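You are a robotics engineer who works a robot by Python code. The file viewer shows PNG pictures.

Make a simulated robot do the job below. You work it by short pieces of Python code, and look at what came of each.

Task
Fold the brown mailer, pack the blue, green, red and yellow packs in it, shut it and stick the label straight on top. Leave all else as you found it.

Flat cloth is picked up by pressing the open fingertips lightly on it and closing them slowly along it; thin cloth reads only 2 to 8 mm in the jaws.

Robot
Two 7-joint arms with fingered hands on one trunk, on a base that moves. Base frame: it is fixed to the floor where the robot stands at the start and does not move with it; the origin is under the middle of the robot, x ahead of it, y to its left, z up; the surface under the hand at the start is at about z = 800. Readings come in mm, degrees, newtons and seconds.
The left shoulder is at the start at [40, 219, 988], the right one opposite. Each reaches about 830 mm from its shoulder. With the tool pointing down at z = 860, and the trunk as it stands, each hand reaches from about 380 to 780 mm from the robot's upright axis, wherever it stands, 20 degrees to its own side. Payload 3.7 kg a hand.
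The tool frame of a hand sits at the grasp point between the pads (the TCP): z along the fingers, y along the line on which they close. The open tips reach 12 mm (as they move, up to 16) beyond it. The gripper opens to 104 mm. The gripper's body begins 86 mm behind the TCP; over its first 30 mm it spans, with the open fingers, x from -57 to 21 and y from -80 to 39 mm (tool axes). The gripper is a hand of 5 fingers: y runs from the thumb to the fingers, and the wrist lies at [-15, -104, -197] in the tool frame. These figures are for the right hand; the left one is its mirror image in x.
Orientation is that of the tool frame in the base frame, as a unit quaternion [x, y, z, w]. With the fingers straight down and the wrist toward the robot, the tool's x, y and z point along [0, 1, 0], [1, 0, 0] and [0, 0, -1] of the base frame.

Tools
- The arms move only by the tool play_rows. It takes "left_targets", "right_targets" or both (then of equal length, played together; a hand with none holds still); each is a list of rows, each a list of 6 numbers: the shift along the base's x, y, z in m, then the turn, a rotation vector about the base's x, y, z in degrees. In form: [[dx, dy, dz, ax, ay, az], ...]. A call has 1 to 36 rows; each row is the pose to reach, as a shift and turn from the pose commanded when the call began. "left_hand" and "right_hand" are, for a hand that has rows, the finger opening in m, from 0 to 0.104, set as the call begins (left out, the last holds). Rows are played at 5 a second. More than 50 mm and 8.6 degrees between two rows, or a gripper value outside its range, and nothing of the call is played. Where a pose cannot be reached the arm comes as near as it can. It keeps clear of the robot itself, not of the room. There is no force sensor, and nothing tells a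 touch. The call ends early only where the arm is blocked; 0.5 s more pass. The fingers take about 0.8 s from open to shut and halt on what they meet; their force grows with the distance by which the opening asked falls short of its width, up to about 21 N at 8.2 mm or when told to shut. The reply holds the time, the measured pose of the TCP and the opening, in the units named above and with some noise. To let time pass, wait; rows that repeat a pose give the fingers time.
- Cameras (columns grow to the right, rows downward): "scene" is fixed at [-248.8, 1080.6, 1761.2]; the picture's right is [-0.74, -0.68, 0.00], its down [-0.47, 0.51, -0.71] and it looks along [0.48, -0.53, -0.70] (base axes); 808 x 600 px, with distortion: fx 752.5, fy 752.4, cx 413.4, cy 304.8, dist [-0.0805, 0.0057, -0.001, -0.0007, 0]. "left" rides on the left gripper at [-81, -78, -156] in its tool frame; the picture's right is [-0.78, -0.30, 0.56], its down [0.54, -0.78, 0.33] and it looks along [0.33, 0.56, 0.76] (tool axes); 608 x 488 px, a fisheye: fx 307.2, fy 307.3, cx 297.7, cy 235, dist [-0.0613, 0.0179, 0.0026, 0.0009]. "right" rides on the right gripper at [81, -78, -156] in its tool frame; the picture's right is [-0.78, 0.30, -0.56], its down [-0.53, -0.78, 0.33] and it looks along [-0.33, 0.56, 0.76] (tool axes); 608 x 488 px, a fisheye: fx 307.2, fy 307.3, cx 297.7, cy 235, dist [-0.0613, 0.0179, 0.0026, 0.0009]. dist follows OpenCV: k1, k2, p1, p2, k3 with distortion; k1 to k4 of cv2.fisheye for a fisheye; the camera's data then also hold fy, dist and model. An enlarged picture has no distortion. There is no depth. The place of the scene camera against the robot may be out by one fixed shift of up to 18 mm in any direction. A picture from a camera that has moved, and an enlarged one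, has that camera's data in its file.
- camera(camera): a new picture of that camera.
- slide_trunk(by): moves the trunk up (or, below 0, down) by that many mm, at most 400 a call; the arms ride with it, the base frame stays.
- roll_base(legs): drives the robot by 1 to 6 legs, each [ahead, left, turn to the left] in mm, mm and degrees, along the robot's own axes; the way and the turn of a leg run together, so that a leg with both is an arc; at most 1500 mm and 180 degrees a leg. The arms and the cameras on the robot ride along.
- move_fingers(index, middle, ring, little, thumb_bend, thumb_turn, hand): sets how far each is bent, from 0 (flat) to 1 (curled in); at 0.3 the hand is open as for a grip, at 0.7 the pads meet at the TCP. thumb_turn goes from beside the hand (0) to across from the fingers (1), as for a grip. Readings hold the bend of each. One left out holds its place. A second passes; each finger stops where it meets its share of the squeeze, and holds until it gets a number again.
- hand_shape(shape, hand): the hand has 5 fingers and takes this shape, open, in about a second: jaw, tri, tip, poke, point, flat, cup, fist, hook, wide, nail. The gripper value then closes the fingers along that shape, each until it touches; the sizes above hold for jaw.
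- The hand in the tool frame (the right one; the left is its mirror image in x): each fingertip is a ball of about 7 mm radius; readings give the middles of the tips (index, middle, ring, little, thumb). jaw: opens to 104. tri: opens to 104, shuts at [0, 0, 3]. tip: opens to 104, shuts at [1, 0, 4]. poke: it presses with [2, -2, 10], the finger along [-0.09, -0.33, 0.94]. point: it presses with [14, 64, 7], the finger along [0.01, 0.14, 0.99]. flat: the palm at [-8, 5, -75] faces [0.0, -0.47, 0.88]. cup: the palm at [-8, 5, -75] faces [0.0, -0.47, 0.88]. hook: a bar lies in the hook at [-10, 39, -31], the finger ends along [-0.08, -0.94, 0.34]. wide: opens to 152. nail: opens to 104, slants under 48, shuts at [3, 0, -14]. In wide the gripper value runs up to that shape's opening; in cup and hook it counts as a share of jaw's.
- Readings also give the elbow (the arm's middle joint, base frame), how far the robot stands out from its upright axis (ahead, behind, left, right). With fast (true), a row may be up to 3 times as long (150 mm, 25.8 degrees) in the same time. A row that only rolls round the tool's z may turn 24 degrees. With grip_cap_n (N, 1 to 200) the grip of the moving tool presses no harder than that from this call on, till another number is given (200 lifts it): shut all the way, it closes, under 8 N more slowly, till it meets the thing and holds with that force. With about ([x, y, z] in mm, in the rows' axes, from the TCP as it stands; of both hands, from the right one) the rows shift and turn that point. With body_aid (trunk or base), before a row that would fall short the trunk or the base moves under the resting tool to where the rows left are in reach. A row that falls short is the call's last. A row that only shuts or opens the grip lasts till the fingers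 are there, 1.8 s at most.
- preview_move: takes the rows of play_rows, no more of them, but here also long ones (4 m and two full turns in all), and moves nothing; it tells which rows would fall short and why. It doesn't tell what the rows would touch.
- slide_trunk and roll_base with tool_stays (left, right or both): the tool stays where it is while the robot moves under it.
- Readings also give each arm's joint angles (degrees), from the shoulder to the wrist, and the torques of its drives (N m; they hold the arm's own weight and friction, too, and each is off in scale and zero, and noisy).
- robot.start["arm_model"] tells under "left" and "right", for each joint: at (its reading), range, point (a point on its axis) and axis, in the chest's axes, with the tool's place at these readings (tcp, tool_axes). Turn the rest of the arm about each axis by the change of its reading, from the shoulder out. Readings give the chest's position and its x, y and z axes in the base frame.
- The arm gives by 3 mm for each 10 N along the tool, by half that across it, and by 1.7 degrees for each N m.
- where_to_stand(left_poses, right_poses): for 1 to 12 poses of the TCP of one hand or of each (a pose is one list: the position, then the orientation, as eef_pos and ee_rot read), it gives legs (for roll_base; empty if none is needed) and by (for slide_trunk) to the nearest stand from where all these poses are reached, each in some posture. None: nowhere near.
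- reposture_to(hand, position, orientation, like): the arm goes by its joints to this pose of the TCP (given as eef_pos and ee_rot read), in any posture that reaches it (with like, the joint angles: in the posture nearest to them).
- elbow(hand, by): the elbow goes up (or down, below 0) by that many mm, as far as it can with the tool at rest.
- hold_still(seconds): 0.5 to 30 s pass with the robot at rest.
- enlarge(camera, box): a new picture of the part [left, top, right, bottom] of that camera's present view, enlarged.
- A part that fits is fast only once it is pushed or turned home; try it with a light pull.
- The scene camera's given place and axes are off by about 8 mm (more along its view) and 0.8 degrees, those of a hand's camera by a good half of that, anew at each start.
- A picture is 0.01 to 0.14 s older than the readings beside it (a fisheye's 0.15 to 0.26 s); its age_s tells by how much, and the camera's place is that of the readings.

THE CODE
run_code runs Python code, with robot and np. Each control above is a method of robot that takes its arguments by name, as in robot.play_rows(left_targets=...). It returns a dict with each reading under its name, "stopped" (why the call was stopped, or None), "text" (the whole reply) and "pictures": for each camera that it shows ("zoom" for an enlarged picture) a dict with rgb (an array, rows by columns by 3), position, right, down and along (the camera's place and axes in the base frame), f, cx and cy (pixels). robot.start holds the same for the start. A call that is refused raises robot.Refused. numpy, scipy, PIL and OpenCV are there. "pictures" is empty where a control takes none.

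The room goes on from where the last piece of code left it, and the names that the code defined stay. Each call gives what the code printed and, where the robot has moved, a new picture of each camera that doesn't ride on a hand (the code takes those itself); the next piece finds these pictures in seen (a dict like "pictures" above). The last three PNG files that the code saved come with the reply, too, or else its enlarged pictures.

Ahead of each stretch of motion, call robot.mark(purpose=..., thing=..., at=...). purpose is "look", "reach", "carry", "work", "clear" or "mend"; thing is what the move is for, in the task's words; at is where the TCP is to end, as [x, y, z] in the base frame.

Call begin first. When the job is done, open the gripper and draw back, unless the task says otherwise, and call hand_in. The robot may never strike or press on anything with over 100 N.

Request:
begin()

```text
The code runs in /workdir/runs/start0.
t: 0.0
left_eef_pos: [429.7, 326.8, 961.4]
left_ee_rot: [0.706, 0.708, -0.001, 0.0]
left_grip_width: 103.5
left_shape: jaw
left_bend: [0.3, 0.3, 0.3, 0.3, 0.3, 0.97]
left_fingertips: [[-5.3, 58.0, 2.6], [10.8, 59.3, 3.8], [28.0, 59.8, 0.3], [42.8, 57.8, -18.6], [0.1, -58.9, 2.3]]
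left_joint angles: [65.7, 58.0, -18.9, 117.0, 69.7, -113.7, 36.0]
left_joint torques: [11.62, 3.42, 4.7, -0.01, -0.49, 0.68, 0.06]
left_elbow: [204.4, 484.2, 936.7]
right_eef_pos: [590.3, -39.3, 982.3]
right_ee_rot: [0.707, 0.707, -0.002, 0.0]
right_grip_width: 103.7
right_shape: jaw
right_bend: [0.3, 0.3, 0.3, 0.3, 0.3, 0.97]
right_fingertips: [[5.9, 57.7, 3.6], [-11.5, 59.7, 4.0], [-27.9, 59.3, 0.5], [-42.6, 57.0, -18.9], [0.4, -59.6, 2.8]]
right_joint angles: [103.2, 15.4, -72.8, 74.5, -114.9, 93.3, -125.1]
right_joint torques: [17.42, 0.35, 4.12, -0.89, -0.55, -0.44, 0.03]
right_elbow: [340.3, -283.4, 1062.9]
trunk travel left (down, up): [-225.0, 246.0]
robot x, y, heading: [-0.3, 2.4, -0.4]
stands out: [665.0, 427.0, 565.0, 358.0]
chest position: [1.4, 2.6, 988.3]
chest axes: [[1.0, 0.0, -0.0017], [0.0, 1.0, -0.0014], [0.0017, 0.0014, 1.0]]
at 0 s; pictures: scene
```

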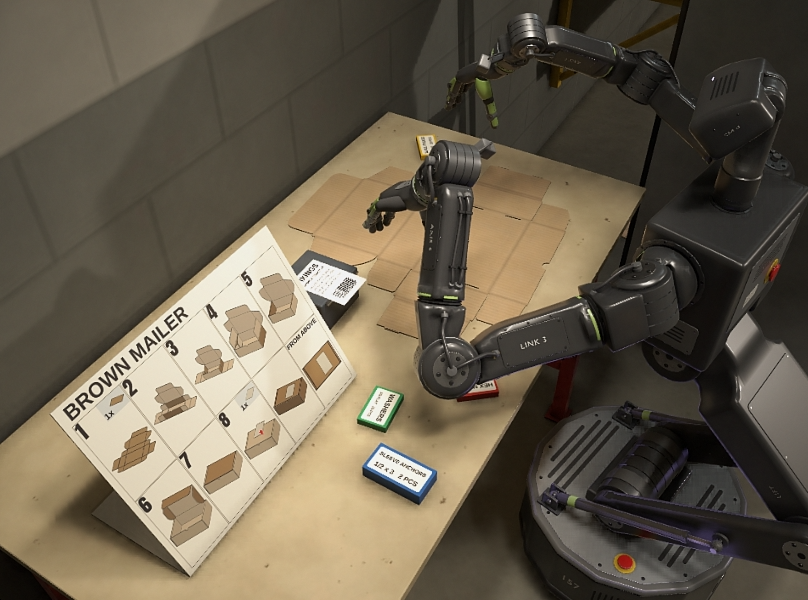

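```python
import pprint
from PIL import Image
print(robot.start.keys())
pprint.pprint({k:v for k,v in robot.start.items() if k not in ('pictures','text')})
def save(p,name):
    Image.fromarray(p['rgb']).save(name)
r=robot.enlarge(camera='scene',box=[40,220,370,580]); save(r['pictures']['zoom'],'a.png')
print({k:v for k,v in r['pictures']['zoom'].items() if k!='rgb'}, r['pictures']['zoom']['rgb'].shape)
r=robot.camera(camera='left'); save(r['pictures']['left'],'b.png'); L0=r['pictures']['left']
print({k:v for k,v in L0.items() if k!='rgb'})
r=robot.camera(camera='right'); save(r['pictures']['right'],'c.png'); R0=r['pictures']['right']
print({k:v for k,v in R0.items() if k!='rgb'})
S0=robot.start['pictures']['scene']
print({k:v for k,v in S0.items() if k!='rgb'})
```

```text
dict_keys(['stopped', 'text', 't', 'left_eef_pos', 'left_ee_rot', 'left_grip_width', 'left_shape', 'left_bend', 'left_fingertips', 'left_joint angles', 'left_joint torques', 'left_elbow', 'right_eef_pos', 'right_ee_rot', 'right_grip_width', 'right_shape', 'right_bend', 'right_fingertips', 'right_joint angles', 'right_joint torques', 'right_elbow', 'trunk travel left (down, up)', 'robot x, y, heading', 'stands out', 'chest position', 'chest axes', 'pictures', 'arm_model'])
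{'arm_model': {'left': {'at': [65.73,
                               57.95,
                               -18.91,
                               116.97,
                               69.69,
                               -113.71,
                               36.01],
                        'axis': [[0.0, -1.0, -0.0014],
                                 [0.4095, -0.0013, 0.9123],
                                 [-0.4841, -0.8479, 0.2161],
                                 [0.5988, -0.5011, -0.6247],
                                 [-0.3491, 0.5387, -0.7668],
                                 [-0.4681, -0.8091, -0.3553],
                                 [-0.6029, -0.0016, 0.7978]],
                        'point': [[38.3, 149.2, 0.9],
                                  [38.3, 217.8, 1.0],
                                  [84.4, 298.4, -19.6],
                                  [204.7, 483.2, -52.6],
                                  [251.8, 446.3, 22.2],
                                  [321.3, 339.1, 174.9],
                                  [354.4, 339.1, 131.0]],
                        'range': [[-66.0, 170.0],
                                  [-23.0, 147.0],
                                  [-147.0, 147.0],
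                                  [2.0, 144.0],
                                  [-164.0, 164.0],
                                  [-115.0, 115.0],
                                  [-172.0, 172.0]],
                        'slides': [False,
                                   False,
                                   False,
                                   False,
                                   False,
                                   False,
                                   False],
                        'tcp': [426.0, 324.4, -22.2],
                        'tool_axes': [[-0.0011, 1.0, 0.0011],
                                      [1.0, 0.0011, 0.0013],
                                      [0.0013, 0.0011, -1.0]]},
               'right': {'at': [103.15,
                                15.41,
                                -72.78,
                                74.51,
                                -114.93,
                                93.28,
                                -125.12],
                         'axis': [[0.0, -1.0, -0.0014],
                                  [0.2292, 0.0014, -0.9734],
                                  [0.9384, -0.2661, 0.2205],
                                  [-0.2955, -0.2867, 0.9113],
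                                  [0.4233, 0.8159, 0.3939],
                                  [-0.6521, 0.5762, -0.4927],
                                  [0.6037, 0.0015, -0.7972]],
                         'point': [[38.3, -152.0, 0.4],
                                   [38.3, -220.5, 0.3],
                                   [127.6, -245.8, 21.3],
                                   [339.6, -286.5, 77.3],
                                   [396.4, -220.1, 116.6],
                                   [480.6, -57.7, 195.0],
                                   [513.8, -57.6, 151.1]],
                         'range': [[-66.0, 170.0],
                                   [-23.0, 147.0],
                                   [-147.0, 147.0],
                                   [2.0, 144.0],
                                   [-164.0, 164.0],
                                   [-115.0, 115.0],
                                   [-172.0, 172.0]],
                         'slides': [False,
                                    False,
                                    False,
                                    False,
                                    False,
                                    False,
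                                    False],
                         'tcp': [585.6, -42.3, -2.0],
                         'tool_axes': [[0.0, 1.0, 0.0018],
                                       [1.0, 0.0, 0.0024],
                                       [0.0024, 0.0018, -1.0]]}},
 'chest axes': [[1.0, 0.0, -0.0017],
                [0.0, 1.0, -0.0014],
                [0.0017, 0.0014, 1.0]],
 'chest position': [1.4, 2.6, 988.3],
 'left_bend': [0.3, 0.3, 0.3, 0.3, 0.3, 0.97],
 'left_ee_rot': [0.706, 0.708, -0.001, 0.0],
 'left_eef_pos': [429.7, 326.8, 961.4],
 'left_elbow': [204.4, 484.2, 936.7],
 'left_fingertips': [[-5.3, 58.0, 2.6],
                     [10.8, 59.3, 3.8],
                     [28.0, 59.8, 0.3],
                     [42.8, 57.8, -18.6],
                     [0.1, -58.9, 2.3]],
 'left_grip_width': 103.5,
 'left_joint angles': [65.7, 58.0, -18.9, 117.0, 69.7, -113.7, 36.0],
 'left_joint torques': [11.62, 3.42, 4.7, -0.01, -0.49, 0.68, 0.06],
 'left_shape': 'jaw',
 'right_bend': [0.3, 0.3, 0.3, 0.3, 0.3, 0.97],
 'right_ee_rot': [0.707, 0.707, -0.002, 0.0],
 'right_eef_pos': [590.3, -39.3, 982.3],
 'right_elbow': [340.3, -283.4, 1062.9],
 'right_fingertips': [[5.9, 57.7, 3.6],
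                      [-11.5, 59.7, 4.0],
                      [-27.9, 59.3, 0.5],
                      [-42.6, 57.0, -18.9],
                      [0.4, -59.6, 2.8]],
 'right_grip_width': 103.7,
 'right_joint angles': [103.2, 15.4, -72.8, 74.5, -114.9, 93.3, -125.1],
 'right_joint torques': [17.42, 0.35, 4.12, -0.89, -0.55, -0.44, 0.03],
 'right_shape': 'jaw',
 'robot x, y, heading': [-0.3, 2.4, -0.4],
 'stands out': [665.0, 427.0, 565.0, 358.0],
 'stopped': None,
 't': 0.0,
 'trunk travel left (down, up)': [-225.0, 246.0]}
{'position': array([-248.8, 1080.6, 1761.2]), 'right': array([-0.7353, -0.6777,  0.    ]), 'down': array([-0.4738,  0.5141, -0.715 ]), 'along': array([ 0.4846, -0.5257, -0.6992]), 'f': 1223.0, 'cx': 698.0, 'cy': 140.2, 'age_s': 0.115} (603, 808, 3)
{'position': array([ 353. ,  245.4, 1118.8]), 'right': array([-0.2956, -0.7781, -0.5543]), 'down': array([-0.7791,  0.5321, -0.3314]), 'along': array([ 0.5528,  0.3338, -0.7635]), 'f': 307.2, 'cx': 297.7, 'cy': 235.0, 'fy': 307.3, 'dist': array([-0.0613,  0.0179,  0.0026,  0.0009]), 'model': 'fisheye', 'age_s': 0.209}
{'position': array([ 511.6,   41.9, 1137.8]), 'right': array([ 0.2972, -0.7759,  0.5565]), 'down': array([-0.7772, -0.5352, -0.3309]), 'along': array([ 0.5545, -0.3342, -0.7621]), 'f': 307.2, 'cx': 297.7, 'cy': 235.0, 'fy': 307.3, 'dist': array([-0.0613,  0.0179,  0.0026,  0.0009]), 'model': 'fisheye', 'age_s': 0.174}
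{'position': array([-248.8, 1080.6, 1761.2]), 'right': array([-0.7353, -0.6777,  0.    ]), 'down': array([-0.4738,  0.5141, -0.715 ]), 'along': array([ 0.4846, -0.5257, -0.6992]), 'f': 752.5, 'cx': 413.4, 'cy': 304.8, 'fy': 752.4, 'dist': array([-0.0805,  0.0057, -0.001 , -0.0007,  0.    ]), 'model': 'radial', 'age_s': 0.115}
at 0 s; pictures: a.png, b.png, c.png
```

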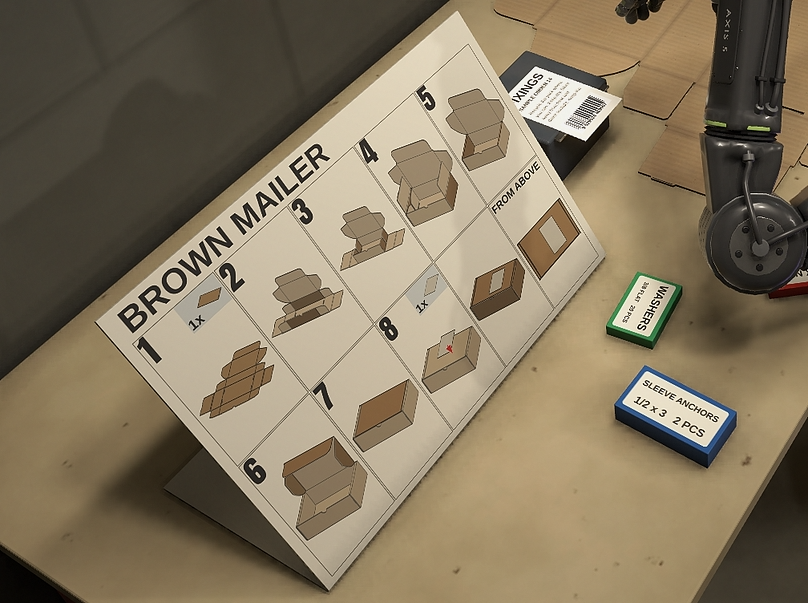

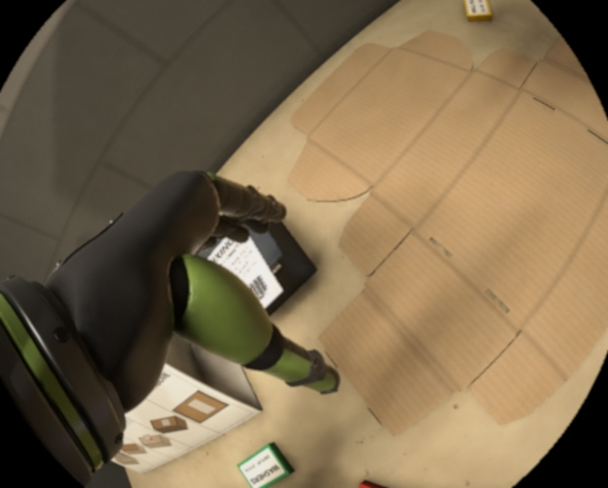

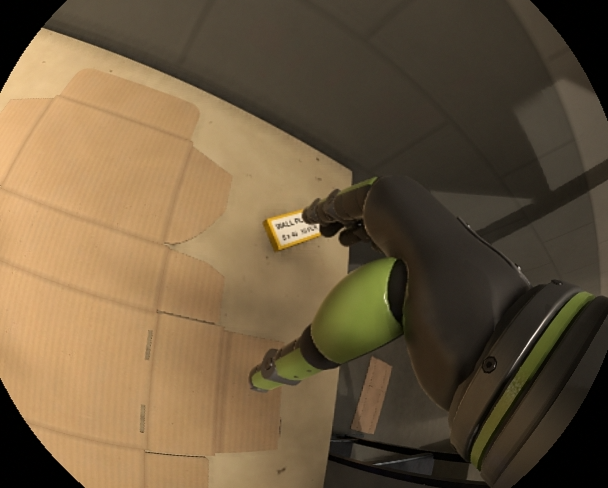

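```python
r=robot.enlarge(camera='scene',box=[95,365,205,480]); save(r['pictures']['zoom'],'a.png')
r=robot.enlarge(camera='scene',box=[180,260,310,395]); save(r['pictures']['zoom'],'b.png')
r=robot.enlarge(camera='scene',box=[145,430,285,555]); save(r['pictures']['zoom'],'c.png')
```

```text
at 0 s; pictures: a.png, b.png, c.png
```

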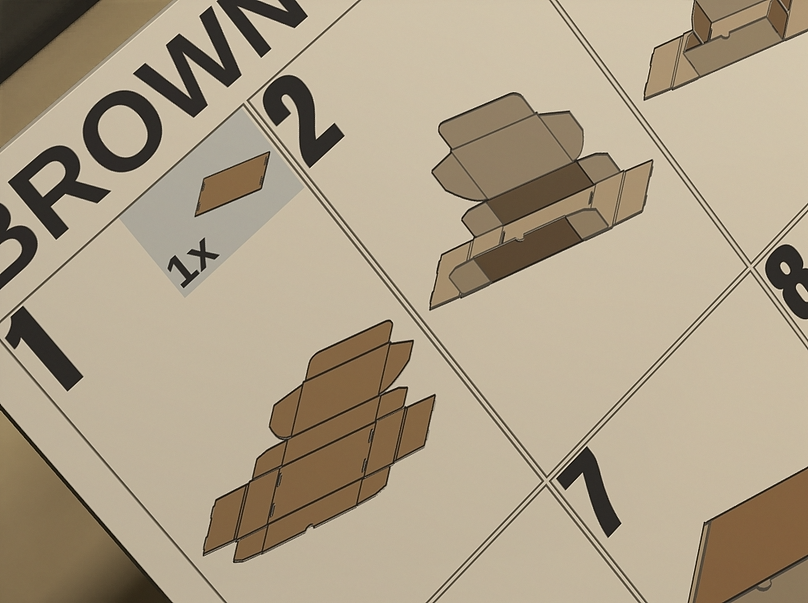

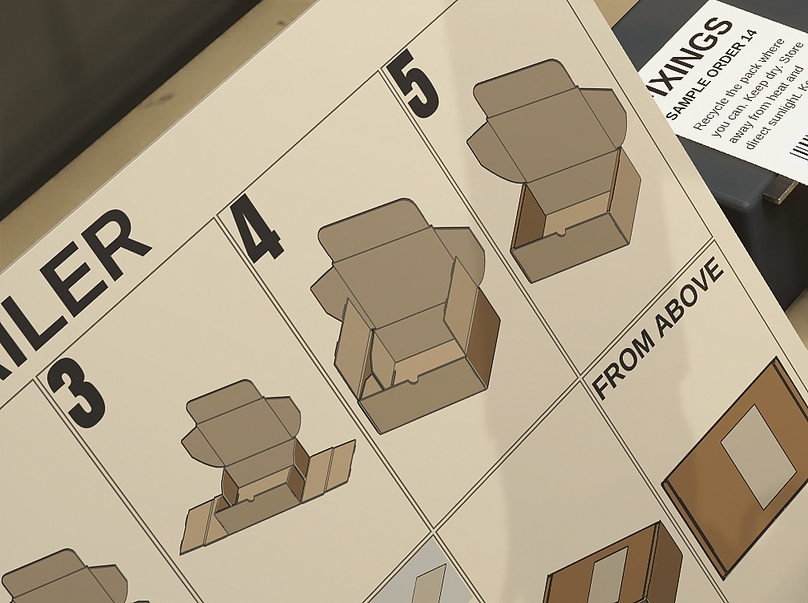

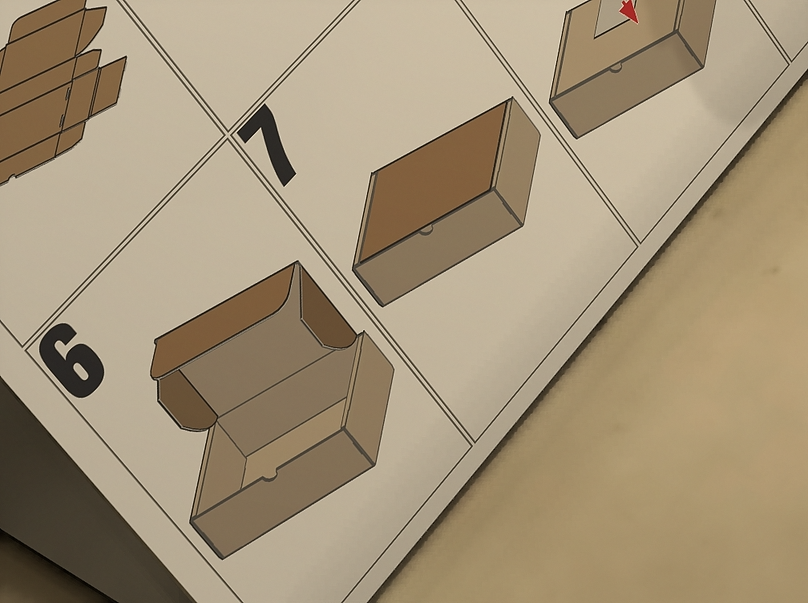

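```python
r=robot.enlarge(camera='scene',box=[230,320,360,465]); save(r['pictures']['zoom'],'a.png')
r=robot.enlarge(camera='scene',box=[270,120,600,365]); save(r['pictures']['zoom'],'b.png'); Z0=r['pictures']['zoom']
r=robot.enlarge(camera='scene',box=[270,235,400,335]); save(r['pictures']['zoom'],'c.png'); ZL=r['pictures']['zoom']
```

```text
at 0 s; pictures: a.png, b.png, c.png
```

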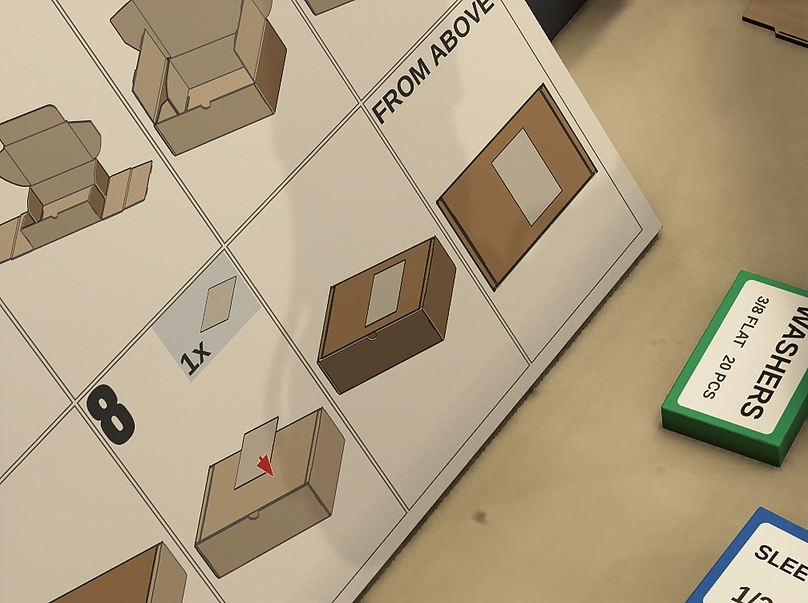

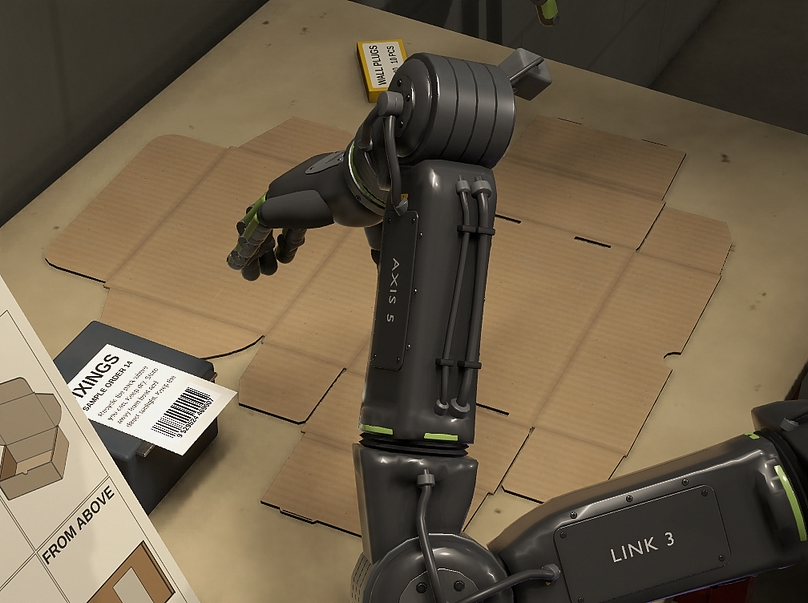

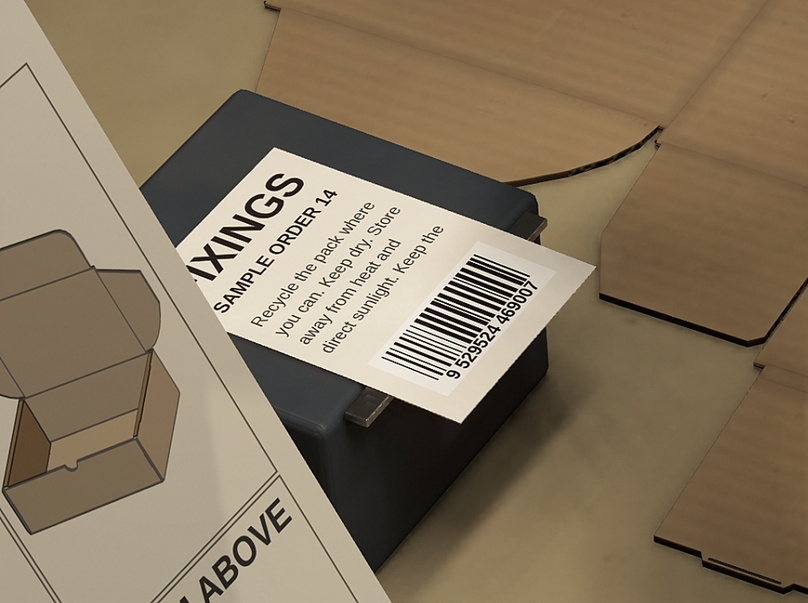

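```python
import cv2
from scipy.spatial.transform import Rotation as Rot
def proj(p,X):
    X=np.asarray(X,float); d=X-p['position']
    x=d@p['right']; y=d@p['down']; z=d@p['along']
    f=p['f']; fy=p.get('fy',f); m=p.get('model')
    if m=='fisheye':
        r=np.hypot(x,y); th=np.arctan2(r,z); k=p['dist']
        td=th*(1+k[0]*th**2+k[1]*th**4+k[2]*th**6+k[3]*th**8)
        s=td/np.maximum(r,1e-9); a=x*s; b=y*s
    else:
        a=x/z; b=y/z
        if m=='radial':
            k=p['dist']; r2=a*a+b*b; s=1+k[0]*r2+k[1]*r2**2+k[4]*r2**3
            a,b=a*s+2*k[2]*a*b+k[3]*(r2+2*a*a), b*s+k[2]*(r2+2*b*b)+2*k[3]*a*b
    return np.stack([f*a+p['cx'],fy*b+p['cy']],-1)
def ray(p,u,v):
    f=p['f']; fy=p.get('fy',f); m=p.get('model')
    a=(u-p['cx'])/f; b=(v-p['cy'])/fy
    if m=='fisheye':
        td=np.hypot(a,b); th=td; k=p['dist']
        for i in range(30): th=td/(1+k[0]*th**2+k[1]*th**4+k[2]*th**6+k[3]*th**8)
        s=np.sin(th)/max(td,1e-9); d=np.array([a*s,b*s,np.cos(th)])
    else:
        if m=='radial':
            a,b=cv2.undistortPoints(np.array([[[a,b]]],float),np.eye(3),np.array(p['dist']))[0,0]
        d=np.array([a,b,1.]); d/=np.linalg.norm(d)
    return d[0]*p['right']+d[1]*p['down']+d[2]*p['along']
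def onz(p,u,v,z=800.):
    d=ray(p,u,v); return p['position']+d*(z-p['position'][2])/d[2]
def tri(*obs):
    A=np.zeros((3,3)); b=np.zeros(3); ds=[]
    for p,u,v in obs:
        d=ray(p,u,v); M=np.eye(3)-np.outer(d,d); A+=M; b+=M@p['position']; ds.append((M,p['position']))
    X=np.linalg.solve(A,b)
    return X.round(1),[round(float(np.linalg.norm(M@(X-o))),1) for M,o in ds]
def top(p,x0,x1,y0,y1,z=803.,s=1.5,grid=50):
    xs=np.arange(x1,x0,-1/s); ys=np.arange(y1,y0,-1/s)
    Y,X=np.meshgrid(ys,xs); P=np.stack([X,Y,np.full_like(X,z)],-1)
    uv=proj(p,P).astype(np.float32)
    im=cv2.remap(p['rgb'],uv[...,0],uv[...,1],cv2.INTER_CUBIC)
    if grid:
        ov=im.copy()
        for x in range(int(np.ceil(x0/grid))*grid,int(x1)+1,grid):
            r=int(round((x1-x)*s)); cv2.line(ov,(0,r),(im.shape[1],r),(0,255,255),1); cv2.putText(im,str(x),(2,r-2),0,0.4,(255,255,255),1);cv2.putText(ov,str(x),(2,r-2),0,0.4,(255,255,255),1)
        for y in range(int(np.ceil(y0/grid))*grid,int(y1)+1,grid):
            c=int(round((y1-y)*s)); cv2.line(ov,(c,0),(c,im.shape[0]),(0,255,255),1); cv2.putText(im,str(y),(c+2,12),0,0.4,(255,255,255),1);cv2.putText(ov,str(y),(c+2,12),0,0.4,(255,255,255),1)
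        im=cv2.addWeighted(im,0.75,ov,0.25,0)
    return im
def sv(im,n): Image.fromarray(im).save(n)
sv(top(S0,150,950,-400,800,s=1),'a.png')
sv(top(L0,250,900,-250,450,s=1.5),'b.png')
sv(top(R0,250,900,-350,350,s=1.5),'c.png')
```

```text
at 0 s; pictures: a.png, b.png, c.png
```

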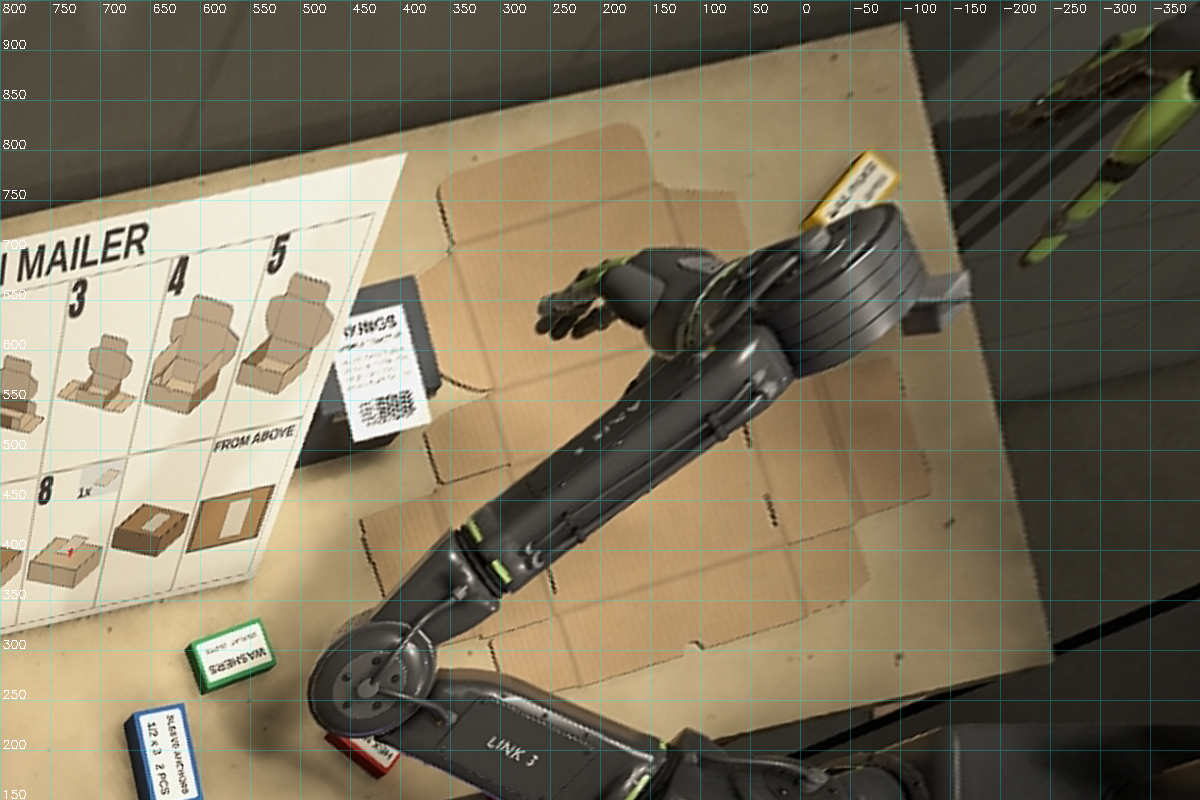

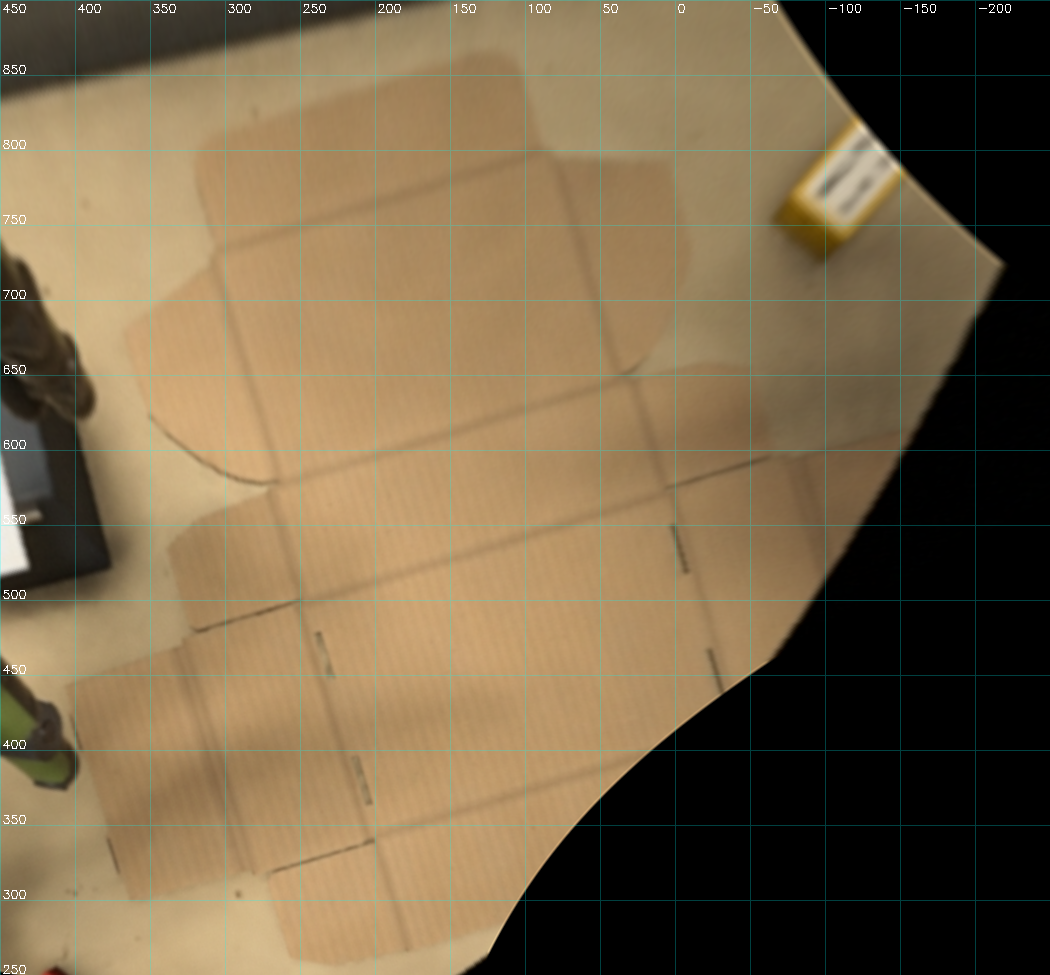

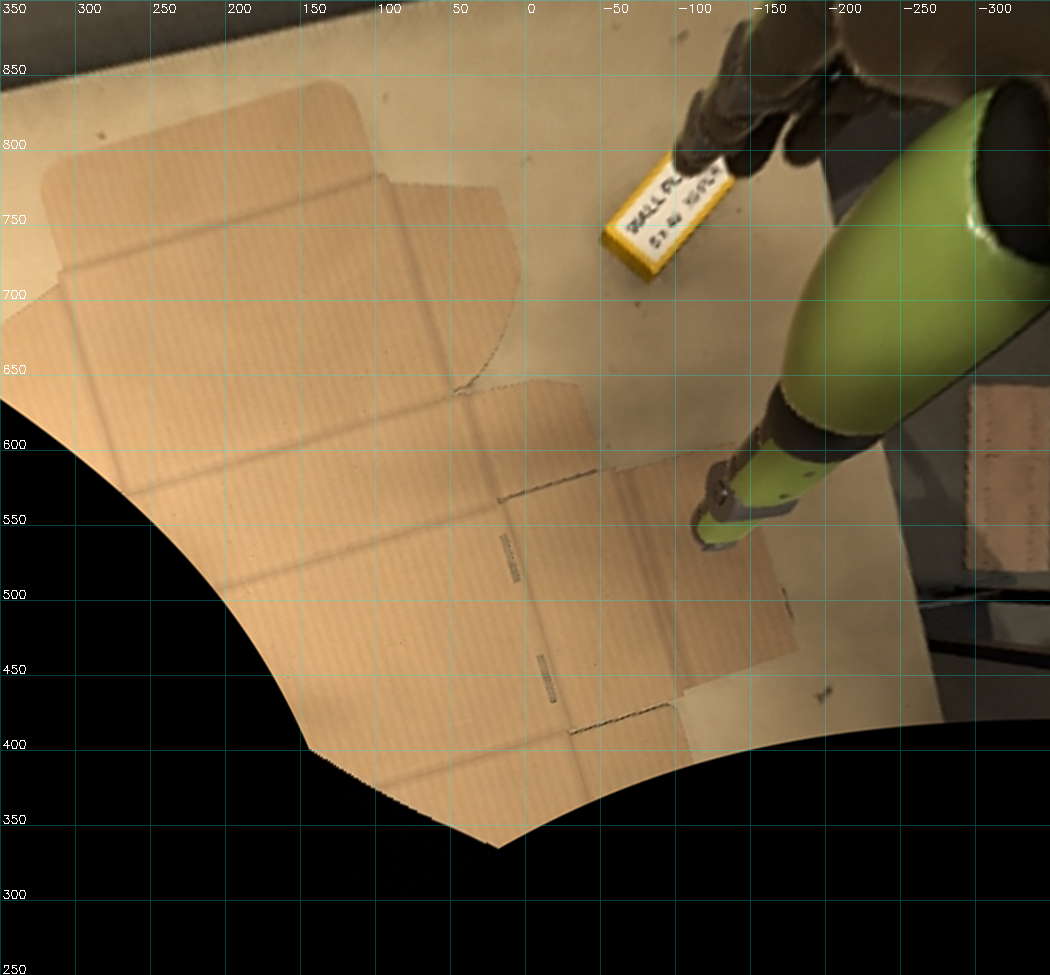

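```python
def zoom(cam,box,name=None):
    p=robot.enlarge(camera=cam,box=[int(b) for b in box])['pictures']['zoom']
    if name: save(p,name)
    return p
ZL1=zoom('left',[300,170,608,450],'a.png')
ZL2=zoom('left',[280,0,608,240],'b.png')
ZR1=zoom('right',[0,220,320,488],'c.png')
for p in (ZL1,ZL2,ZR1): print(p['rgb'].shape,{k:v for k,v in p.items() if k!='rgb'})
```

```text
(608, 608, 3) {'position': array([ 353. ,  245.4, 1118.8]), 'right': array([-0.2956, -0.7781, -0.5543]), 'down': array([-0.7791,  0.5321, -0.3314]), 'along': array([ 0.5528,  0.3338, -0.7635]), 'f': 240.8, 'cx': 91.4, 'cy': 91.4, 'age_s': 0.209}
(608, 608, 3) {'position': array([ 353. ,  245.4, 1118.8]), 'right': array([-0.2956, -0.7781, -0.5543]), 'down': array([-0.7791,  0.5321, -0.3314]), 'along': array([ 0.5528,  0.3338, -0.7635]), 'f': 273.8, 'cx': 20.6, 'cy': 587.0, 'age_s': 0.209}
(608, 608, 3) {'position': array([ 511.6,   41.9, 1137.8]), 'right': array([ 0.2972, -0.7759,  0.5565]), 'down': array([-0.7772, -0.5352, -0.3309]), 'along': array([ 0.5545, -0.3342, -0.7621]), 'f': 270.8, 'cx': 580.5, 'cy': 27.2, 'age_s': 0.174}
at 0 s; pictures: a.png, b.png, c.png
```

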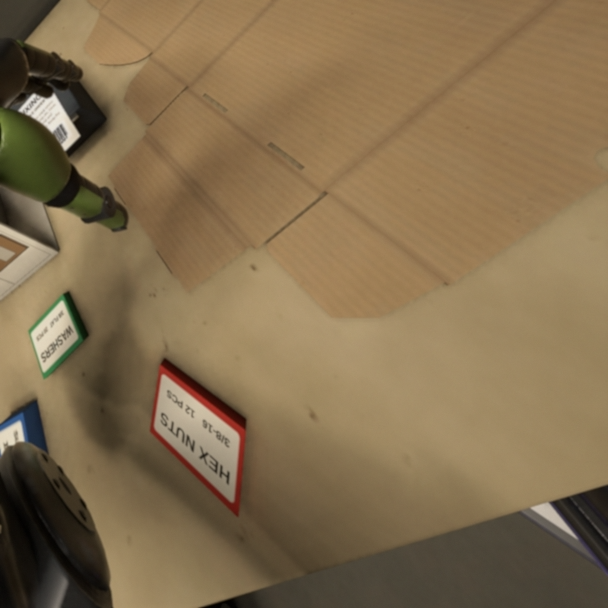

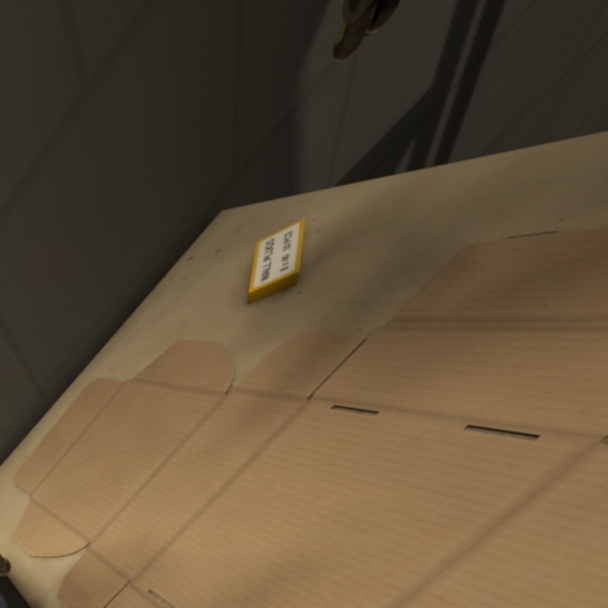

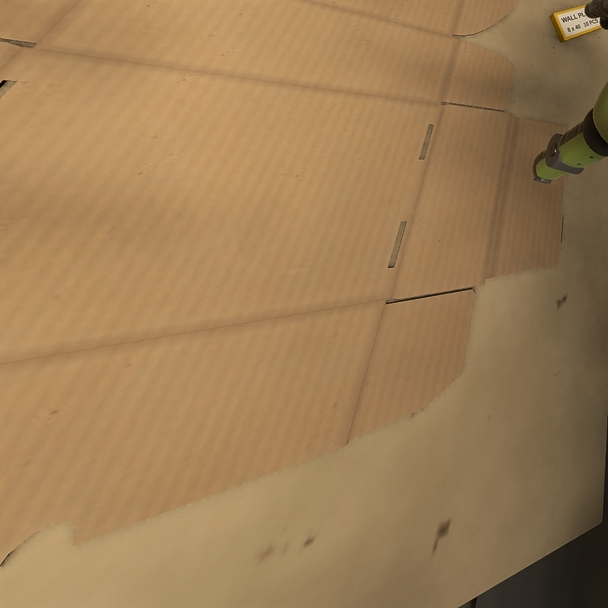

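```python
def Rq(q): return Rot.from_quat(q).as_matrix()
def tips(r,h):
    return np.array(r[h+'_eef_pos'])+np.array(r[h+'_fingertips'])@Rq(r[h+'_ee_rot']).T
def overlay(p,pts,name=None,col=(255,0,0),im=None,rad=3):
    im=p['rgb'].copy() if im is None else im
    for i,uv in enumerate(np.atleast_2d(proj(p,pts))):
        cv2.circle(im,(int(round(uv[0])),int(round(uv[1]))),rad,col,1); cv2.putText(im,str(i),(int(uv[0])+4,int(uv[1])-4),0,0.4,col,1)
    if name: sv(im,name)
    return im
st=robot.start
ZHl=zoom('scene',[330,160,465,260]); overlay(ZHl,tips(st,'left'),'a.png')
ZHr=zoom('scene',[405,40,540,140]); overlay(ZHr,tips(st,'right'),'b.png')
ia=overlay(L0,tips(st,'left')); ib=overlay(R0,tips(st,'right'))
sv(cv2.resize(np.hstack([ia[150:420,150:400],ib[150:420,200:450]]),None,fx=2.4,fy=2.4,interpolation=cv2.INTER_CUBIC),'c.png')
```

```text
at 0 s; pictures: a.png, b.png, c.png
```

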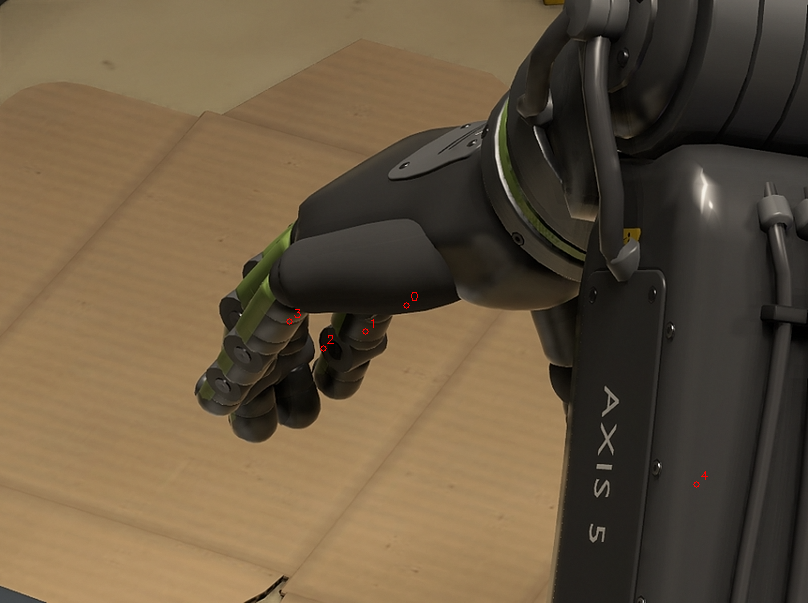

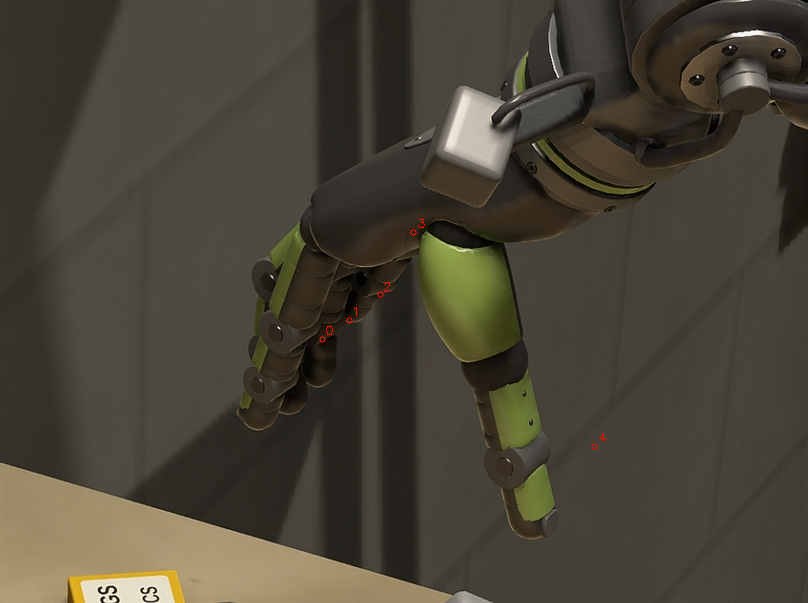

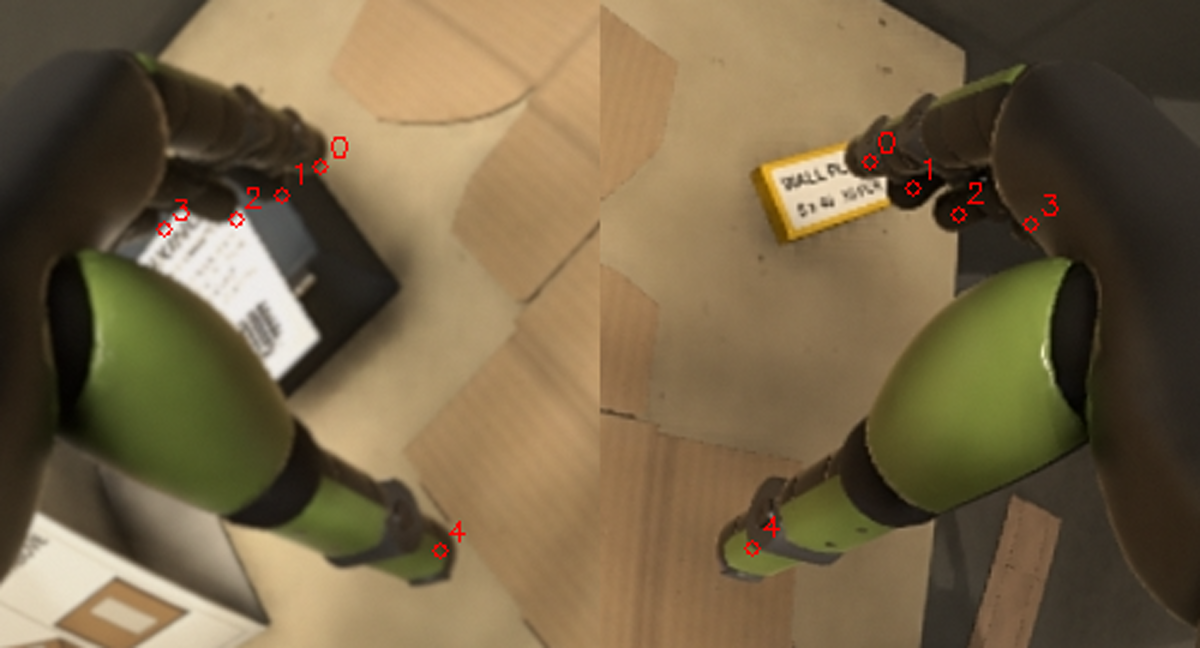

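```python
ZTl=zoom('left',[190,170,360,410]); overlay(ZTl,tips(st,'left'),'a.png')
ZTr=zoom('right',[230,170,400,410]); overlay(ZTr,tips(st,'right'),'b.png')
Z1=zoom('scene',[440,160,580,330],'c.png')
```

```text
at 0 s; pictures: a.png, b.png, c.png
```

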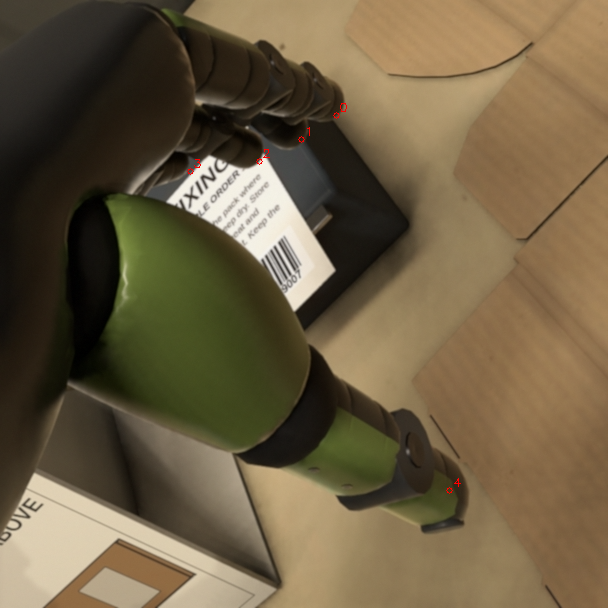

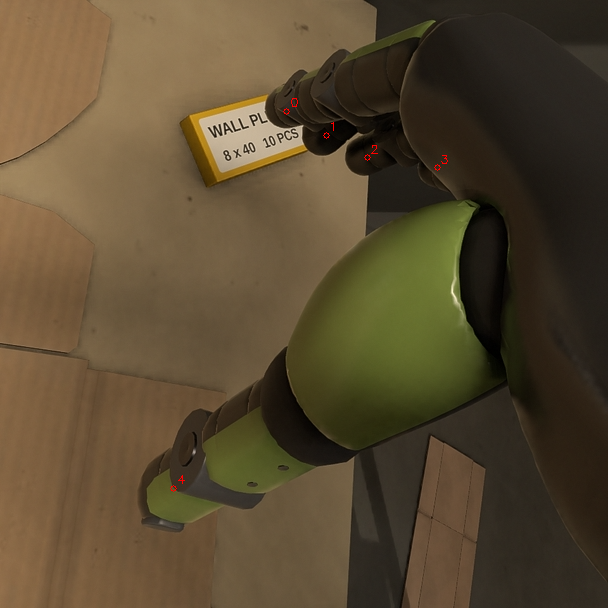

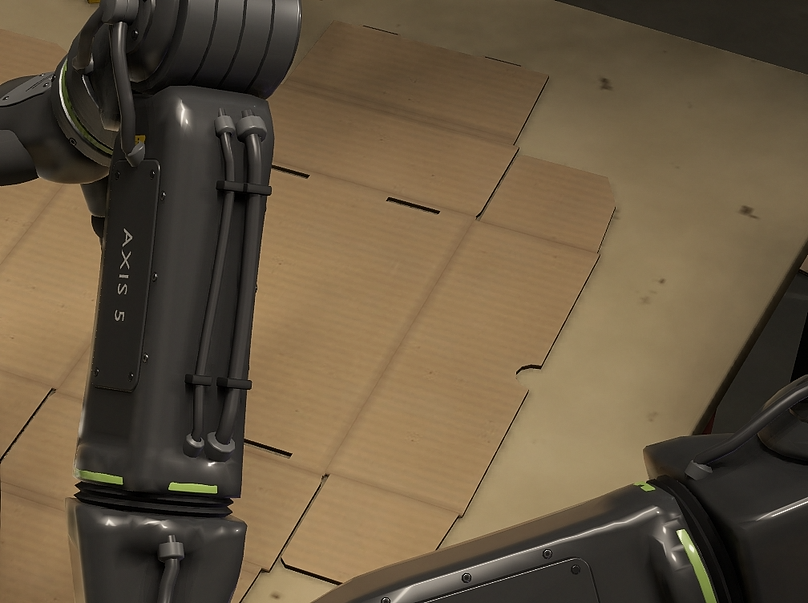

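```python
from scipy.optimize import least_squares
CAL={'scene':np.zeros(6),'left':np.zeros(6),'right':np.zeros(6)}
def cor(p,cam,c=None):
    c=CAL[cam] if c is None else c
    A=np.stack([p['right'],p['down'],p['along']],1)
    U,_,Vt=np.linalg.svd(A); A=U@Vt
    B=A@Rot.from_rotvec(np.radians(c[3:])).as_matrix()
    q=dict(p); q['position']=p['position']+A@c[:3]; q['right'],q['down'],q['along']=B.T
    return q
feat={
'BL':[('left',L0,412,230),('left',ZL1,188,87),('left',ZL2,128,584),('right',ZR1,36,45),('scene',Z1,53,389),('left',ZTl,607,157)],
'BR':[('left',ZL2,309,399),('right',ZR1,441,102),('right',R0,157,312)],
'FL':[('left',ZL1,326,193),('scene',Z1,326,475)],
'FR':[('right',ZR1,386,301),('scene',Z1,478,217),('left',ZL2,601,440)],
'slotRB':[('left',ZL2,355,410),('right',ZR1,426,142)],
'slotRF':[('left',ZL2,502,432),('right',ZR1,397,244),('scene',Z1,413,205)],
'lidL':[('left',ZL1,151,53),('left',ZL2,89,544),('left',ZTl,532,44),('scene',Z0,263,337),('scene',ZL,660,128)],
'lidR':[('right',ZR1,453,36),('left',ZL2,227,393)],
'wallFR':[('right',ZR1,347,444),('scene',Z1,599,252)],
'wallFL':[('left',ZL1,446,284),('scene',Z1,460,516)],
'innerRF':[('right',ZR1,559,266),('scene',Z1,549,76)],
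'innerLB':[('left',ZTl,412,379),('scene',ZL,654,537)],
'innerRB':[('left',ZL2,472,245),('right',ZTr,223,392),('scene',Z1,334,21)],
'lidFR':[('right',R0,191,140),('scene',ZHl,204,111),('left',L0,473,69)],
'wingR':[('right',R0,231,177),('scene',ZHl,362,39)],
}
featT={'spot1':[('right',ZR1,561,301),('scene',Z1,604,83)],'spot2':[('right',ZR1,442,533),('scene',Z1,746,211)],'spot3':[('left',ZL1,254,267),('scene',Z1,275,596)],
'spot4':[('right',ZR1,309,541),('scene',Z1,662,281)]}
tl=tips(st,'left'); tr=tips(st,'right')
known=[('scene',ZHl,tl[0],338,378),('scene',ZHl,tl[1],297,407),('scene',ZHl,tl[2],253,421),('scene',ZHl,tl[3],218,395),
('scene',ZHr,tr[0],258,411),('scene',ZHr,tr[1],288,394),('scene',ZHr,tr[2],316,367),('scene',ZHr,tr[4],530,517),
('left',ZTl,tl[0],326,101),('left',ZTl,tl[1],286,130),('left',ZTl,tl[2],245,150),('left',ZTl,tl[4],441,486),
('right',ZTr,tr[0],284,108),('right',ZTr,tr[1],323,137),('right',ZTr,tr[2],365,156),('right',ZTr,tr[4],166,487)]
names=list(feat)+list(featT); allf={**feat,**featT}
def res(x,show=False):
    c={'scene':x[0:6],'left':x[6:12],'right':x[12:18]}; z=x[18]; out=[]
    for i,n in enumerate(names):
        X=np.array([x[19+2*i],x[20+2*i],z+(3 if n in feat else 0)])
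        e=[]
        for cam,p,u,v in allf[n]:
            e+=list((proj(cor(p,cam,c[cam]),X)-[u,v])/(2.5 if p['f']>1500 else 1.3))
        out+=e
        if show: print(n,X.round(1),np.round(e,1))
    for cam,p,X,u,v in known:
        e=(proj(cor(p,cam,c[cam]),X)-[u,v])/4; out+=list(e)
        if show: print(cam,e.round(1))
    out+=list(x[0:3]/13)+list(x[3:6]/0.6)+list(x[6:9]/3)+list(x[9:12]/0.35)+list(x[12:15]/3)+list(x[15:18]/0.35)
    return np.array(out)
x0=np.concatenate([np.zeros(18),[800]]+[onz(*allf[n][0][1:])[:2] for n in names])
sol=least_squares(res,x0,loss='soft_l1',f_scale=1.5); res(sol.x,True)
print(sol.x[:19].round(2)); cov=np.linalg.inv(sol.jac.T@sol.jac); print(np.sqrt(np.diag(cov))[:23].round(2))
CAL={'scene':sol.x[0:6],'left':sol.x[6:12],'right':sol.x[12:18]}; ZT=sol.x[18]
F={n:sol.x[19+2*i:21+2*i] for i,n in enumerate(names)}
```

```text
BL [492.9 254.8 803.2] [ -0.4   0.5  -1.7   0.6  -0.   -0.9  -1.4  -0.4  -1.    0.5  13.7 -13.8]
BR [564.6  16.9 803.2] [-0.5  0.2  0.3  0.9  0.2 -0.1]
FL [337.9 205.1 803.2] [-0.3  0.1  0.4 -0.4]
FR [411.5 -29.5 803.2] [ 0.4 -1.2 -1.4  0.6  0.8  1.4]
slotRB [525.8   9.3 803.2] [-0.   0.2  0.1  0. ]
slotRF [446.1 -15.2 803.2] [-0.   0.2  0.3 -0.   0.   0.2]
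lidL [569.2 268.3 803.2] [ 0.6  0.1  0.2 -0.3 -0.2  0.4 -0.  -0.4 -0.1 -0.2]
lidR [636.7  46.4 803.2] [ 0.3  0.2 -0.2  0.3]
wallFR [338.  -52.4 803.2] [ 0.  -0.1  0.2  0.3]
wallFL [267.  182.6 803.2] [-0.   0.3 -0.2 -0.6]
innerRF [ 464.2 -184.   803.2] [-0.6 -0.4  0.6 -0.6]
innerLB [438.  405.2 803.2] [ 0.1  0.5 -0.3 -0.7]
innerRB [ 604.1 -139.   803.2] [-1.  -0.   0.5  1.2 -0.3 -0.1]
lidFR [781.   95.  803.2] [  0.4   2.2  -0.    0.8 -60.6 -16.4]
wingR [771.2  19.3 803.2] [ 0.5  0.2 -0.2  0.4]
spot1 [ 435.9 -202.2  800.2] [ 0.3  0.1 -0.3  0.3]
spot2 [ 297.3 -149.2  800.2] [-0.1 -0.2  0.5  0.1]
spot3 [302.5 291.9 800.2] [-0.2  0.   0.2 -0.1]
spot4 [298.  -58.3 800.2] [ 0.  -0.   0.   0.1]
scene [0.1 0.5]
scene [ 0.  -0.2]
scene [0.3 0.6]
scene [0.6 0.7]
scene [ 0.4 -0.4]
scene [-0.2 -0.9]
scene [ 0.4 -0.5]
scene [ 0.1 -0.1]
left [-0.2  0.4]
left [ 1.2 -0.7]
left [ 0.6 -0. ]
left [-0.9 -0.1]
right [-0.2  0.4]
right [-0.1 -0.9]
right [-0.3  0. ]
right [ 0.1 -0.5]
[ 1.4340e+01 -1.0190e+01 -1.3200e+00  5.0000e-01  2.3000e-01  1.4000e-01
  4.4400e+00  1.8900e+00  5.1900e+00 -5.7000e-01 -3.4000e-01  1.5000e-01
  3.5900e+00  3.9000e-01 -3.0000e-01  1.0000e-02 -6.3000e-01  5.0000e-02
  8.0019e+02]
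[4.59 3.65 6.23 0.17 0.19 0.13 1.16 1.12 1.25 0.24 0.23 0.13 1.17 0.97
 1.23 0.2  0.27 0.18 1.37 1.13 1.05 1.22 1.16]
at 0 s; pictures: none, as the robot has not moved
```

```python
allf['BL']=allf['BL'][:5]; allf['lidFR']=allf['lidFR'][:2]
sol=least_squares(res,sol.x,loss='soft_l1',f_scale=1.5); print(sol.x[:19].round(2))
CAL={'scene':sol.x[0:6],'left':sol.x[6:12],'right':sol.x[12:18]}; ZT=sol.x[18]
F={n:sol.x[19+2*i:21+2*i] for i,n in enumerate(names)}
C0=(F['BL']+F['BR']+F['FL']+F['FR'])/4
ev=(F['BL']-F['BR']+F['FL']-F['FR']); ev/=np.linalg.norm(ev)
eu=(F['BL']-F['FL']+F['BR']-F['FR']); eu/=np.linalg.norm(eu)
print(C0,np.degrees(np.arctan2(eu[1],eu[0])),np.degrees(np.arctan2(ev[1],ev[0]))-90)
TH0=np.degrees(np.arctan2(ev[1],ev[0]))-90
def Rz(a): return Rot.from_euler('z',a,degrees=True).as_matrix()
def Ry(a): return Rot.from_euler('y',a,degrees=True).as_matrix()
def Rx(a): return Rot.from_euler('x',a,degrees=True).as_matrix()
BOX={'c':np.array([*C0,800.]),'th':TH0}
def W(p): return np.asarray(p,float)@Rz(BOX['th']).T+BOX['c']
def Bx(P): return (np.asarray(P,float)-BOX['c'])@Rz(BOX['th'])
for n in F: print(n,Bx([*F[n],803]).round(1))
def topb(p,x0,x1,y0,y1,z=3.,s=1.5,grid=50):
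    xs=np.arange(x1,x0,-1/s); ys=np.arange(y1,y0,-1/s)
    Y,X=np.meshgrid(ys,xs); P=W(np.stack([X,Y,np.full_like(X,z)],-1))
    uv=proj(p,P).astype(np.float32)
    uv[((P-p['position'])@p['along'])<0]=-10
    im=cv2.remap(p['rgb'],uv[...,0],uv[...,1],cv2.INTER_CUBIC)
    return gridb(im,x0,x1,y0,y1,s,grid) if grid else im
def gridb(im,x0,x1,y0,y1,s,grid):
    ov=im.copy()
    for x in range(int(np.ceil(x0/grid))*grid,int(x1)+1,grid):
        r=int(round((x1-x)*s)); cv2.line(ov,(0,r),(im.shape[1],r),(0,255,255),1); cv2.putText(im,str(x),(2,r-2),0,0.4,(255,255,255),1);cv2.putText(ov,str(x),(2,r-2),0,0.4,(255,255,255),1)
    for y in range(int(np.ceil(y0/grid))*grid,int(y1)+1,grid):
        c=int(round((y1-y)*s)); cv2.line(ov,(c,0),(c,im.shape[0]),(0,255,255),1); cv2.putText(im,str(y),(c+2,12),0,0.4,(255,255,255),1);cv2.putText(ov,str(y),(c+2,12),0,0.4,(255,255,255),1)
    return cv2.addWeighted(im,0.75,ov,0.25,0)
sv(topb(cor(Z0,'scene'),-250,450,-350,400,s=2),'a.png')
sv(topb(cor(L0,'left'),-200,420,-100,400,s=2),'b.png')
sv(topb(cor(S0,'scene'),-450,550,-450,750,s=1),'c.png')
```

```text
[ 1.5490e+01 -9.6200e+00 -3.1900e+00  5.1000e-01  1.9000e-01  1.2000e-01
  3.6700e+00  1.5000e+00  5.6600e+00 -6.9000e-01 -1.5000e-01  1.6000e-01
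  2.5600e+00  4.4000e-01  1.5000e-01 -1.0000e-02 -3.8000e-01 -7.0000e-02
  7.9961e+02]
[451.88820543 110.71905188] 17.029629341450487 17.140429002773246
BL [ 81.4 123.3   3. ]
BR [  80.1 -123.6    3. ]
FL [-81.4 123.6   3. ]
FR [ -80.1 -123.3    3. ]
slotRB [  40.8 -119.5    3. ]
slotRF [ -42.7 -119.6    3. ]
lidL [158.5 115.9   3. ]
lidR [ 157.7 -116.6    3. ]
wallFR [-156.8 -123.4    3. ]
wallFL [-156.1  123.     3. ]
innerRF [ -75.2 -286.5    3. ]
innerLB [ 73.4 285.5   3. ]
innerRB [  72.  -284.7    3. ]
lidFR [ 311.3 -113.1    3. ]
wingR [ 278.8 -182.4    3. ]
spot1 [-107.6 -295.6    3. ]
spot2 [-224.5 -203.9    3. ]
spot3 [-89.7 217.2   3. ]
spot4 [-196.7 -117.2    3. ]
at 0 s; pictures: a.png, b.png, c.png
```

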